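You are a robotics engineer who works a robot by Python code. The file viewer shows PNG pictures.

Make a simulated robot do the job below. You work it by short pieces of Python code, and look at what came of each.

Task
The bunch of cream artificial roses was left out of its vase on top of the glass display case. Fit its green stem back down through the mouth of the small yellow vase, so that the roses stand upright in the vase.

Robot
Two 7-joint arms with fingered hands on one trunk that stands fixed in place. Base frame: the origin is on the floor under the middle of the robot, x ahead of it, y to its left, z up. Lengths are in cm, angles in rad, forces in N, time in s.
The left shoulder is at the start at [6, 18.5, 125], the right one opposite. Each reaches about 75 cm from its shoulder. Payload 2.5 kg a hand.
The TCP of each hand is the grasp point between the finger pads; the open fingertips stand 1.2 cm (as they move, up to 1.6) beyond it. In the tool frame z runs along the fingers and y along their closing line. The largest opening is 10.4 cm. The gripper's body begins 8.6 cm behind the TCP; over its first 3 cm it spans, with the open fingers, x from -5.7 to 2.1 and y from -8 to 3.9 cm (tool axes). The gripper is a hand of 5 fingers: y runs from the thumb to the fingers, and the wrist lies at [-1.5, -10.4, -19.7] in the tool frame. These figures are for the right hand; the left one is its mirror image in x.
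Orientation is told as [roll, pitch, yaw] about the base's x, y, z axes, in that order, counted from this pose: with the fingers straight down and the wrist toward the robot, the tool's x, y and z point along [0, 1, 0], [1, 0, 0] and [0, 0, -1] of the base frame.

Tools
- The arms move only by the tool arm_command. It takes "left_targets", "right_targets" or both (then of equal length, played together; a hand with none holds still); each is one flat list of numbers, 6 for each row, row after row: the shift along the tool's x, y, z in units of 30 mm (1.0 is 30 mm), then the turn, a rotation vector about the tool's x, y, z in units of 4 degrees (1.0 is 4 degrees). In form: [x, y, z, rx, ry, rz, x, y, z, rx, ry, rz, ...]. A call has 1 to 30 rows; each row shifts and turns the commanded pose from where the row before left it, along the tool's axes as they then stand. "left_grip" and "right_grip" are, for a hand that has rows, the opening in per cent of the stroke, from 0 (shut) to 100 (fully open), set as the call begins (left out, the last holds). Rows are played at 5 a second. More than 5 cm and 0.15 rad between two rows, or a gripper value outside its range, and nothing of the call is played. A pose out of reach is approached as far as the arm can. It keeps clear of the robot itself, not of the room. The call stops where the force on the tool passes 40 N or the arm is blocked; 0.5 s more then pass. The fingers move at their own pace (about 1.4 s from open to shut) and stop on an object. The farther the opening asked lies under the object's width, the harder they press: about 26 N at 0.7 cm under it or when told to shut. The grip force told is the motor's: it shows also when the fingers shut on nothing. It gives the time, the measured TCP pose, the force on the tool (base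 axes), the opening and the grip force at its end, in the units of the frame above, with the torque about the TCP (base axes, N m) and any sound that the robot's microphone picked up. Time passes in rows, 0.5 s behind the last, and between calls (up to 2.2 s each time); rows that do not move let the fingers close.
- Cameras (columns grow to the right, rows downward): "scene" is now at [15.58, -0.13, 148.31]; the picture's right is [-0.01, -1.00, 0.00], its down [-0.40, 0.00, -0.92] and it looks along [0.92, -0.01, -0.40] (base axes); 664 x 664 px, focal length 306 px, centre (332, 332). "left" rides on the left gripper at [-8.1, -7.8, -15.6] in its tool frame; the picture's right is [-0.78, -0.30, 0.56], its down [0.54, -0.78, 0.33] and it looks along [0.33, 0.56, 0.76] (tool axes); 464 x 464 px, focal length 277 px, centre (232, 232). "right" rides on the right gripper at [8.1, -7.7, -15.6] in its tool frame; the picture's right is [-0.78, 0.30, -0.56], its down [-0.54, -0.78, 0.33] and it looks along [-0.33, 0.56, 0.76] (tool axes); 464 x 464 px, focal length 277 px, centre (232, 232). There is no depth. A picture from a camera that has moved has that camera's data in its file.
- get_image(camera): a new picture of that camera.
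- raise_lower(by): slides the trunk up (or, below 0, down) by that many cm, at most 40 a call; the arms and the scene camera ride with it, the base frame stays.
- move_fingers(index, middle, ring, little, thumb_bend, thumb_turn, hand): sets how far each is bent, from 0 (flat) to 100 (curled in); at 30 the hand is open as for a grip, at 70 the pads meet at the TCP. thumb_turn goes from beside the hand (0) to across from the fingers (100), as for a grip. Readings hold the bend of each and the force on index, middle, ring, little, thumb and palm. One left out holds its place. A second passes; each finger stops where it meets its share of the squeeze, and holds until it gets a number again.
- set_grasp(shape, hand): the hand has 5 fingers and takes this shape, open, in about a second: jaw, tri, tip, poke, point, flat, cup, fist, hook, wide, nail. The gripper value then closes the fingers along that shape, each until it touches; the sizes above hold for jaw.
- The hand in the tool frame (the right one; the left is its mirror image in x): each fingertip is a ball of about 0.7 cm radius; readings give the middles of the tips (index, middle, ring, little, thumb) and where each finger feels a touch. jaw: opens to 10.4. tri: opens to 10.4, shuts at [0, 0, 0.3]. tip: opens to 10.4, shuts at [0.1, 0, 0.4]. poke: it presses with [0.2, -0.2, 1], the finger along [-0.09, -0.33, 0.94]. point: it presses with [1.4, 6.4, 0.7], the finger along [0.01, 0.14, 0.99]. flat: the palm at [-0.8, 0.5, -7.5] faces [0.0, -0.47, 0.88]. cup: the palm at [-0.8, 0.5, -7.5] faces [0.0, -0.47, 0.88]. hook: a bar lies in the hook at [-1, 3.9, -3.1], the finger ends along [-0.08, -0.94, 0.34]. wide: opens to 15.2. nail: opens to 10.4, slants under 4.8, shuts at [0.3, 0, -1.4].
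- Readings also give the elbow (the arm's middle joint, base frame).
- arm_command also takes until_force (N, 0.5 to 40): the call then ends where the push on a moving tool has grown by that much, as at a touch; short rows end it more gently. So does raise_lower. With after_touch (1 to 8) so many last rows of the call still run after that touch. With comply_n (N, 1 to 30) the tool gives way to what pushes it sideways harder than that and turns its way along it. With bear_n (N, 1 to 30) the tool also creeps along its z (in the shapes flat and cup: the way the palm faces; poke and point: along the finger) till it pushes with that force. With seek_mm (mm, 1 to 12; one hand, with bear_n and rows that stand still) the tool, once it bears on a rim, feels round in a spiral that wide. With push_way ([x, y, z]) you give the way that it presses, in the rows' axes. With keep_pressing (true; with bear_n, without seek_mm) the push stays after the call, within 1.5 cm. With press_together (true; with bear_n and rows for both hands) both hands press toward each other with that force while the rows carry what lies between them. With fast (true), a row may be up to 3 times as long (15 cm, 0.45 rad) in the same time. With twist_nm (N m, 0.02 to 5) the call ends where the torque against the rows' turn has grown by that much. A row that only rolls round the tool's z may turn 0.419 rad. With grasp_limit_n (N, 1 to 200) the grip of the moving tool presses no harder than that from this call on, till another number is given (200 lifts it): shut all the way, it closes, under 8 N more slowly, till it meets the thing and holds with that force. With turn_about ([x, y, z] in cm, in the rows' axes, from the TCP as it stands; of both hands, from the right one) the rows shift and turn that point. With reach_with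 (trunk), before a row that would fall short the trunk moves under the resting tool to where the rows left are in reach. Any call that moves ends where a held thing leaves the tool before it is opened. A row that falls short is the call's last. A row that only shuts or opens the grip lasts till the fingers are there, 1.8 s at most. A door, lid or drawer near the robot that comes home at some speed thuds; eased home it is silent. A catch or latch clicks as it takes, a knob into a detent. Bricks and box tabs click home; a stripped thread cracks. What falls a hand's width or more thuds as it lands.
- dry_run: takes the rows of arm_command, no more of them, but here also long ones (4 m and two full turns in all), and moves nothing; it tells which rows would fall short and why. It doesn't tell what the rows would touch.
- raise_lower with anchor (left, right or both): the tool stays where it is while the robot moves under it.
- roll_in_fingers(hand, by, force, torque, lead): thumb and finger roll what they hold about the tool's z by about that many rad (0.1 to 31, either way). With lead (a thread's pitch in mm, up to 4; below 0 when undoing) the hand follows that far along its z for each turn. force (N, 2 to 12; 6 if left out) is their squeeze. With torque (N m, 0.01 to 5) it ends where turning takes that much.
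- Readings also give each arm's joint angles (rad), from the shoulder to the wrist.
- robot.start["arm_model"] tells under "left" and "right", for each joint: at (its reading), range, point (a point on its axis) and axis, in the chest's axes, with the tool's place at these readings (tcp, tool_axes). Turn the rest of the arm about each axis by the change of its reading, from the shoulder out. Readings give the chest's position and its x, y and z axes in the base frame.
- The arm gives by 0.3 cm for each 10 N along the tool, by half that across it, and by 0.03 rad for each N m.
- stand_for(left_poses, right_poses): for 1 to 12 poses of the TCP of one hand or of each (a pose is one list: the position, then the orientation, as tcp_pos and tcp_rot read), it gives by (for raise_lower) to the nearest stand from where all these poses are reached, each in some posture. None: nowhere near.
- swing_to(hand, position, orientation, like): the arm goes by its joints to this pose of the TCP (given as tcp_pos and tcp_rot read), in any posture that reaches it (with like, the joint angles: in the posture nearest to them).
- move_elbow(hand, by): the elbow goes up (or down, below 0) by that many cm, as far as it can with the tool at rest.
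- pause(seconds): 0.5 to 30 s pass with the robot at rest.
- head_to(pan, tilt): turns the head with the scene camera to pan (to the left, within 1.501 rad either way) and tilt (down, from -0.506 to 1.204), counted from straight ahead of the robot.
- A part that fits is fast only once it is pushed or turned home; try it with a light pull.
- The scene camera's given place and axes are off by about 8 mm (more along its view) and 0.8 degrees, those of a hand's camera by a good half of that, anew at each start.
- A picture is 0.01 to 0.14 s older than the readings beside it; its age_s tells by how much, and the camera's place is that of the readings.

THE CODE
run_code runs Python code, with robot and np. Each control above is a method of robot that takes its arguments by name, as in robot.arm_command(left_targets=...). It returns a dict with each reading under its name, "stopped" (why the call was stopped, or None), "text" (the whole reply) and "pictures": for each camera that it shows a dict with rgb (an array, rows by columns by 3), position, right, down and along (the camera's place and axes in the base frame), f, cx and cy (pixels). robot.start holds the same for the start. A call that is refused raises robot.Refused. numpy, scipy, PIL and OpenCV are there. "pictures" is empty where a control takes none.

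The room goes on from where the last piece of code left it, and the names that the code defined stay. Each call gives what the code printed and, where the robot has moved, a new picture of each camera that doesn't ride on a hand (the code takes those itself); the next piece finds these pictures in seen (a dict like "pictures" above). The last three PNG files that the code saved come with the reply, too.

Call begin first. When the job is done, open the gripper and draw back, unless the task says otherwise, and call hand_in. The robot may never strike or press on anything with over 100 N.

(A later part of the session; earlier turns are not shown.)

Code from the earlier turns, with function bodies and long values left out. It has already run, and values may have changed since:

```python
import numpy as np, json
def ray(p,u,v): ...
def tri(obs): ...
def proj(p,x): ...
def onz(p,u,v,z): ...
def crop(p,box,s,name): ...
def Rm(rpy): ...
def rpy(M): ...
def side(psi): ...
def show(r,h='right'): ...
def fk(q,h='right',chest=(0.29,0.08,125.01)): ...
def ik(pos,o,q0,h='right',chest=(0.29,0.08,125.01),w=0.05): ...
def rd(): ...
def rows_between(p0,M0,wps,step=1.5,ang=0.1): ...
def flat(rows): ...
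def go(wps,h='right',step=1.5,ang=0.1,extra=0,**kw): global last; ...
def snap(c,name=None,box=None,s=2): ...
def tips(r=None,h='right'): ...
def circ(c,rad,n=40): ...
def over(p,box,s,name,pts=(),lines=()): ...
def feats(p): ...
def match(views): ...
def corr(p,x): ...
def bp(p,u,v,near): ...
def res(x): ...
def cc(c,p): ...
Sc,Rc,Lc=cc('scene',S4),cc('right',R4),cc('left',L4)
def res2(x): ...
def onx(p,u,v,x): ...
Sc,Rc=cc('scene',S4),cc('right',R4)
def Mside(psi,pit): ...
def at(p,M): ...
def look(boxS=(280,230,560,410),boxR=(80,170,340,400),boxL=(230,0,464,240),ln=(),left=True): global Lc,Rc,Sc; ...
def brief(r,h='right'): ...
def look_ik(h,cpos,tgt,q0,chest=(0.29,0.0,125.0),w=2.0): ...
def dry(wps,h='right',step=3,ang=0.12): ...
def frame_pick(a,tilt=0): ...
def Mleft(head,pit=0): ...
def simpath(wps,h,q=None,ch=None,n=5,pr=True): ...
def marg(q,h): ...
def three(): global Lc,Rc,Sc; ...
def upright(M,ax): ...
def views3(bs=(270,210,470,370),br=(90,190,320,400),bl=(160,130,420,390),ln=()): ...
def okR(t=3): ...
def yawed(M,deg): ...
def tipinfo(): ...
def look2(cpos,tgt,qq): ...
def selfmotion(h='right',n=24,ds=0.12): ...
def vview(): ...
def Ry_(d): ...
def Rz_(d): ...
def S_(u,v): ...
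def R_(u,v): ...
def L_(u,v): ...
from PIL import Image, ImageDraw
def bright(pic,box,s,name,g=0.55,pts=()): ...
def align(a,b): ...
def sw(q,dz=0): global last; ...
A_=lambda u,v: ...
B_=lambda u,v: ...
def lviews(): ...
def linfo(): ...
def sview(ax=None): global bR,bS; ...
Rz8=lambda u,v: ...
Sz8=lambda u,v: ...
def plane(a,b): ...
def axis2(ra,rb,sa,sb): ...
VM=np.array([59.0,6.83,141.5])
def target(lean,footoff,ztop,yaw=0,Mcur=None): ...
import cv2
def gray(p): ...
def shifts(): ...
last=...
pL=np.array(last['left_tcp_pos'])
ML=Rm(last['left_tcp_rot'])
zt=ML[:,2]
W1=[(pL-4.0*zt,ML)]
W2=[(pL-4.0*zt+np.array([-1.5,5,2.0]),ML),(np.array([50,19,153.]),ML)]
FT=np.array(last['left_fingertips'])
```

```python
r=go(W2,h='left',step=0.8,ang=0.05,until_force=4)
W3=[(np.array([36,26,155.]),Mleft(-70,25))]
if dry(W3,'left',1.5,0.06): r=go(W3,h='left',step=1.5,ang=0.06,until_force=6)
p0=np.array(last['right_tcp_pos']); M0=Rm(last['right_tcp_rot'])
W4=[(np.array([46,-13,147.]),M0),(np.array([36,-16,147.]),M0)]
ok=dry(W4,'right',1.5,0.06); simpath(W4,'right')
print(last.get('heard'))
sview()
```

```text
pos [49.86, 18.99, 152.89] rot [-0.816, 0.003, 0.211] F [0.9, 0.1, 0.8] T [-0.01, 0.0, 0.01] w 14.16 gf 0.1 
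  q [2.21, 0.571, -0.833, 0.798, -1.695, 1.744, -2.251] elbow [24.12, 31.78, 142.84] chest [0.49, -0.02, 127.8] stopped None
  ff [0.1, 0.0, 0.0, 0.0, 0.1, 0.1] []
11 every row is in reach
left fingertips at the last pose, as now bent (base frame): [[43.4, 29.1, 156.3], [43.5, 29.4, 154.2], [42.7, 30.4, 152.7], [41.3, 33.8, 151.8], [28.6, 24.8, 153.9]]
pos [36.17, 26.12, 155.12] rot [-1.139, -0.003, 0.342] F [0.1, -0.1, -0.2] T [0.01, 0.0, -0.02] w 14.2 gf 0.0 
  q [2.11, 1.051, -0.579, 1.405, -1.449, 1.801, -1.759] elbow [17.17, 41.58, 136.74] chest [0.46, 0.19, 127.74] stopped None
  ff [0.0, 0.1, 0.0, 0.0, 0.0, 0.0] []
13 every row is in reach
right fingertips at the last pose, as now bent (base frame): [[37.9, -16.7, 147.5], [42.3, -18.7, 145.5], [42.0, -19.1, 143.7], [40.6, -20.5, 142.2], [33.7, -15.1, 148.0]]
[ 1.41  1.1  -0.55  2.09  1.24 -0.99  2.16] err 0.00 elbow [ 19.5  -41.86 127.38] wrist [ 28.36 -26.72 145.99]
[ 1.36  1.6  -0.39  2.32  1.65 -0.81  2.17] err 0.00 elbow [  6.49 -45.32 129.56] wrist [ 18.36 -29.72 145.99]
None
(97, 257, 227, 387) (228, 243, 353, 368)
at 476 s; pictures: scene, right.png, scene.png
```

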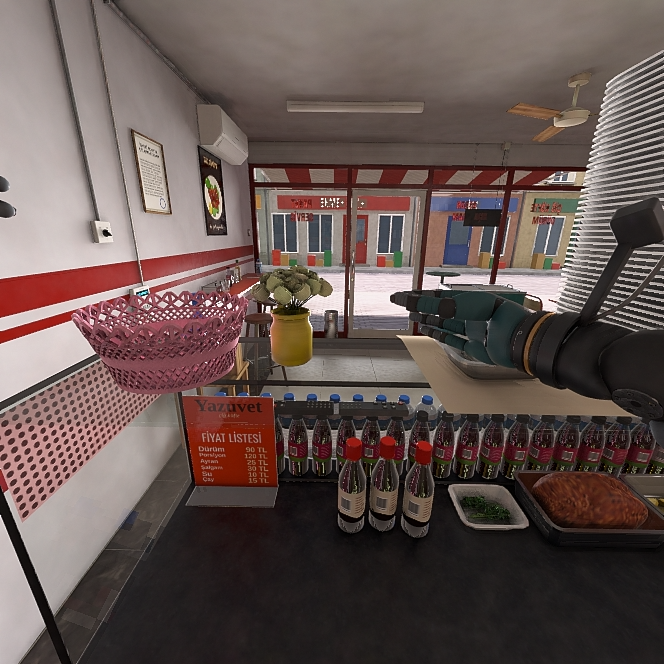

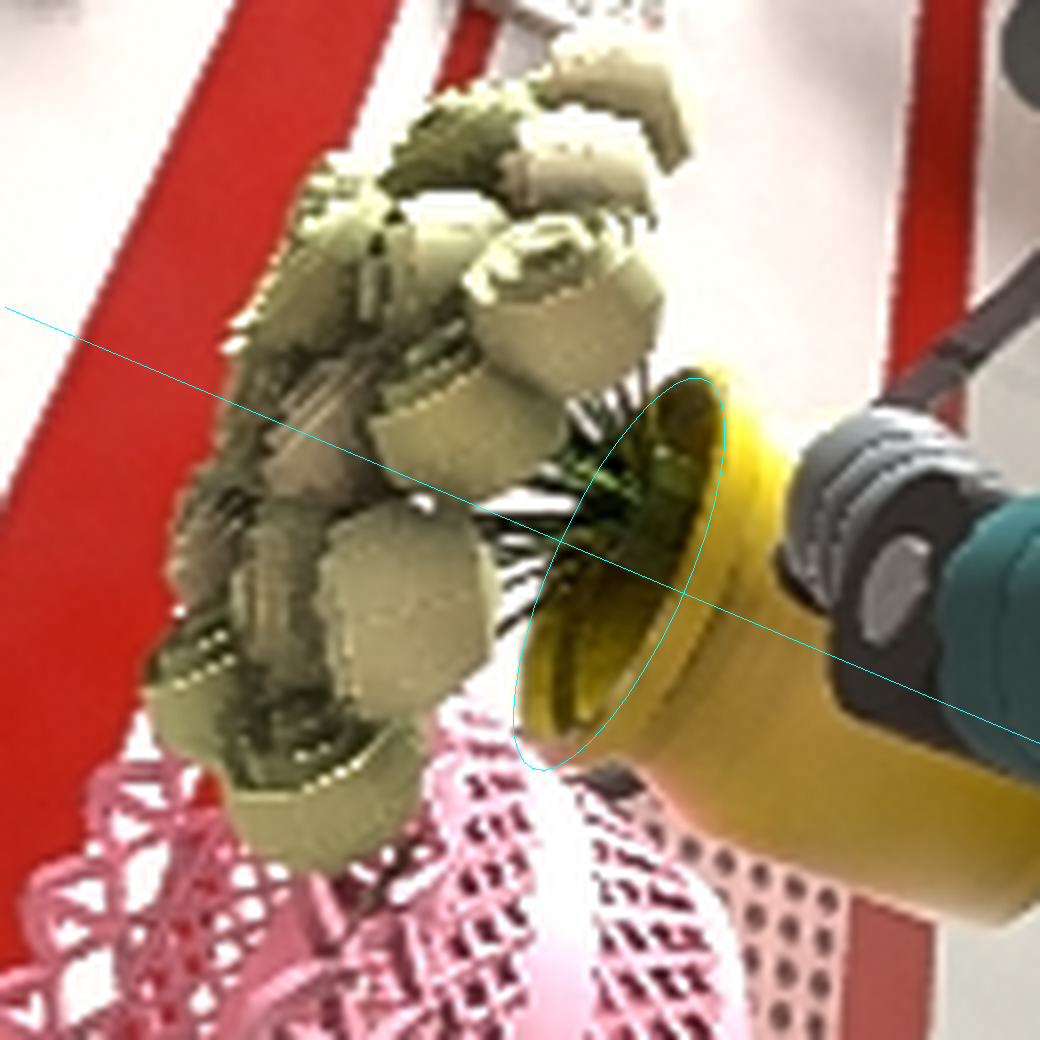

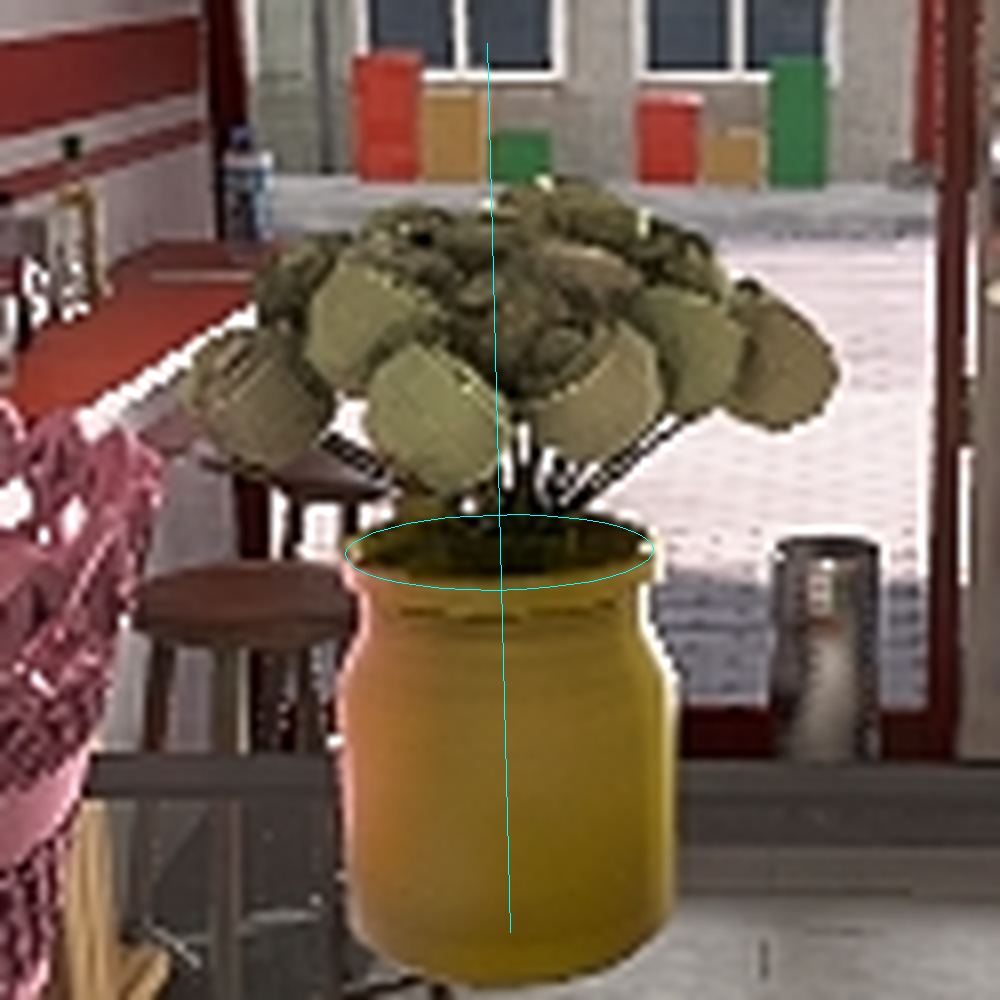

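```python
r=go(W4,h='right',step=1.2,ang=0.06,until_force=6)
last=robot.set_grasp(shape='jaw',hand='right'); print(last.get('heard'))
last=robot.set_grasp(shape='jaw',hand='left'); print(last.get('heard'))
three(); S1=Sc
last=robot.pause(seconds=10); print(last.get('heard'), last['left_tcp_pos'], last['right_tcp_pos'], last['left_gripper_width'], last['right_gripper_width'])
three()
a=gray(S1)[255:372,245:340]; b=gray(Sc)[255:372,245:340]; print('shift',cv2.phaseCorrelate(a,b))
over(Sc,(220,230,370,380),6,'scene_zoom',lines=[[VM+[0,0,-7.6],VM+[0,0,9]]])
Image.fromarray(Lc['rgb']).resize((928,928),Image.BICUBIC).save('left.png')
Image.fromarray(robot.start['pictures']['scene']['rgb']).save('start.png')
```

```text
pos [36.08, -16.37, 146.93] rot [1.58, 0.067, -0.418] F [-1.2, 0.5, 0.3] T [0.02, 0.01, 0.01] w 3.03 gf 0.0 
  q [1.299, 1.646, -0.358, 2.323, 1.679, -0.763, 2.154] elbow [5.21, -45.32, 130.22] chest [0.22, 0.05, 128.01] stopped None
  ff [0.0, 0.0, 0.0, 0.0, 0.1, 0.0] []
None
None
None [36.18, 25.95, 155.1] [36.08, -16.39, 146.94] 9.67 10.18
shift ((0.010316320201802398, -0.011700533856647155), 0.9963682492574056)
at 496 s; pictures: scene, scene_zoom.png, left.png, start.png
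```

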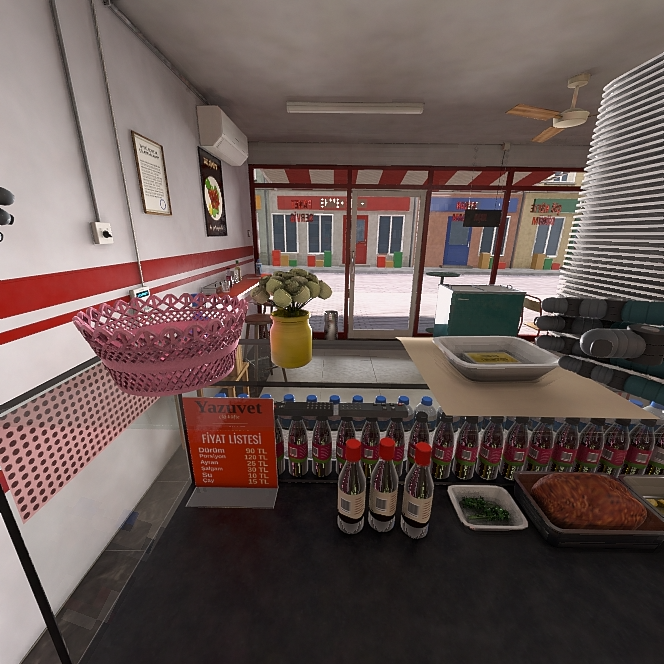

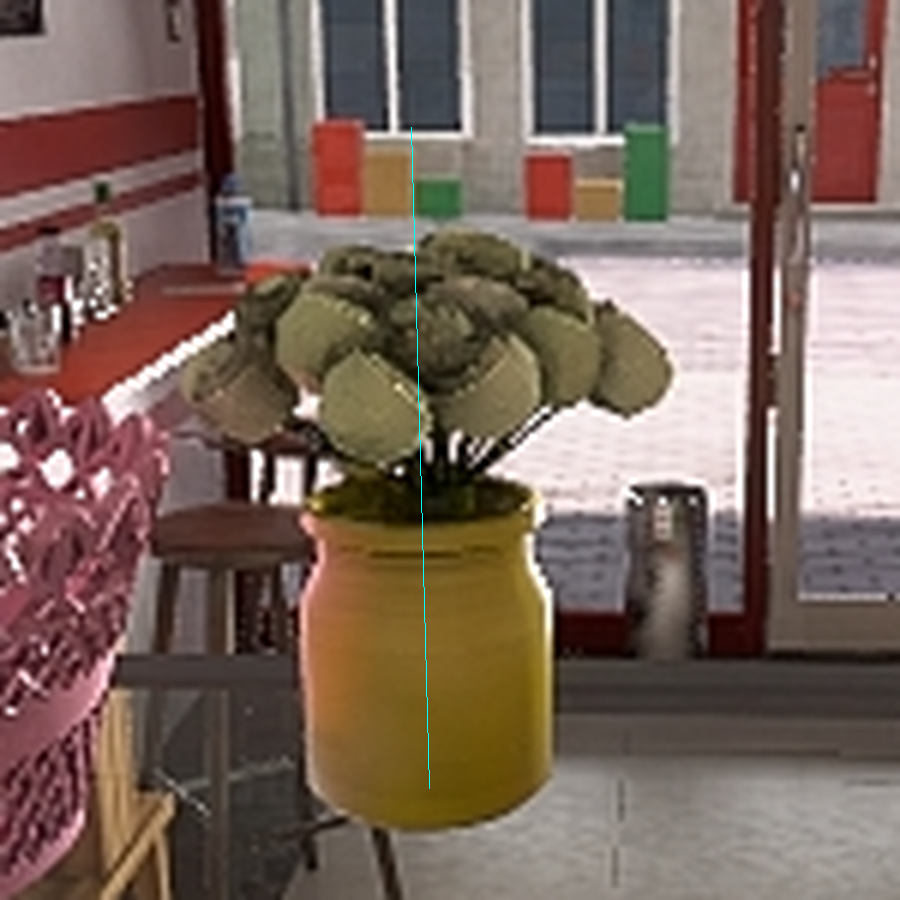

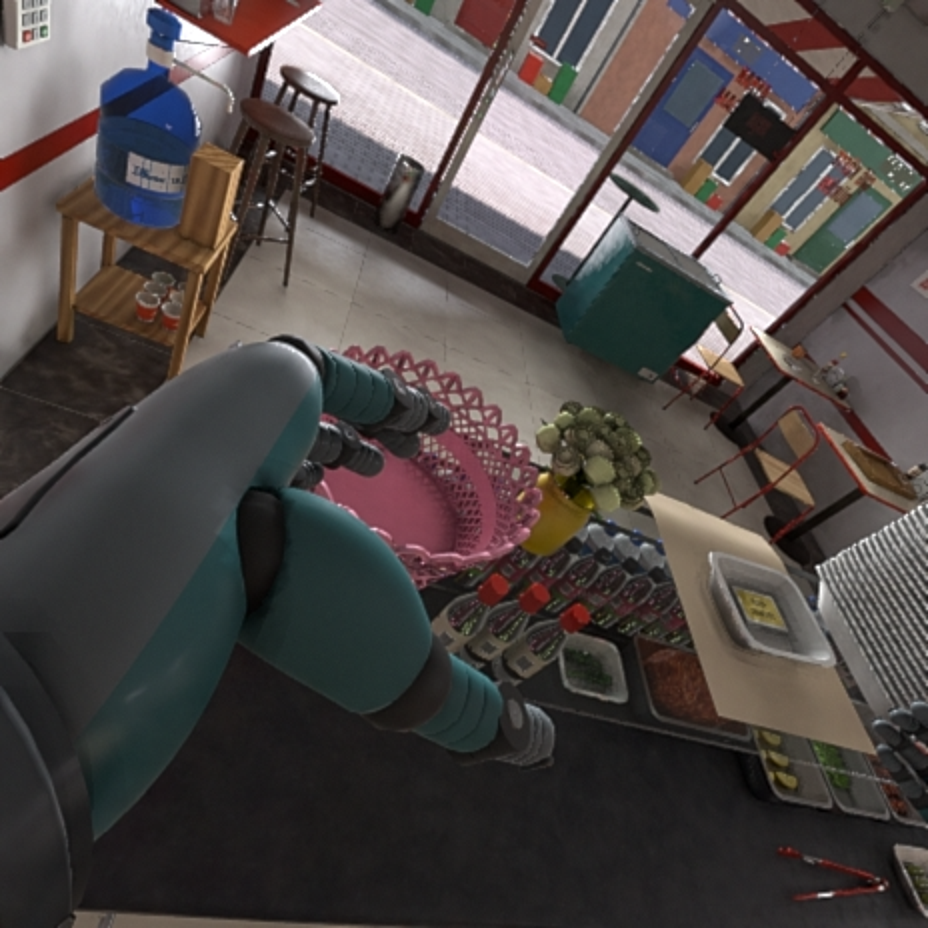

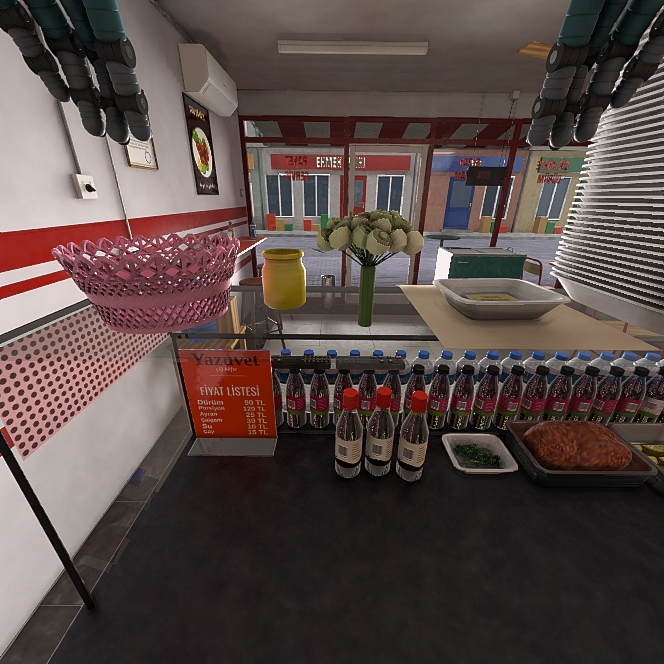

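Request:
hand_in()

```text
Handed in.
```

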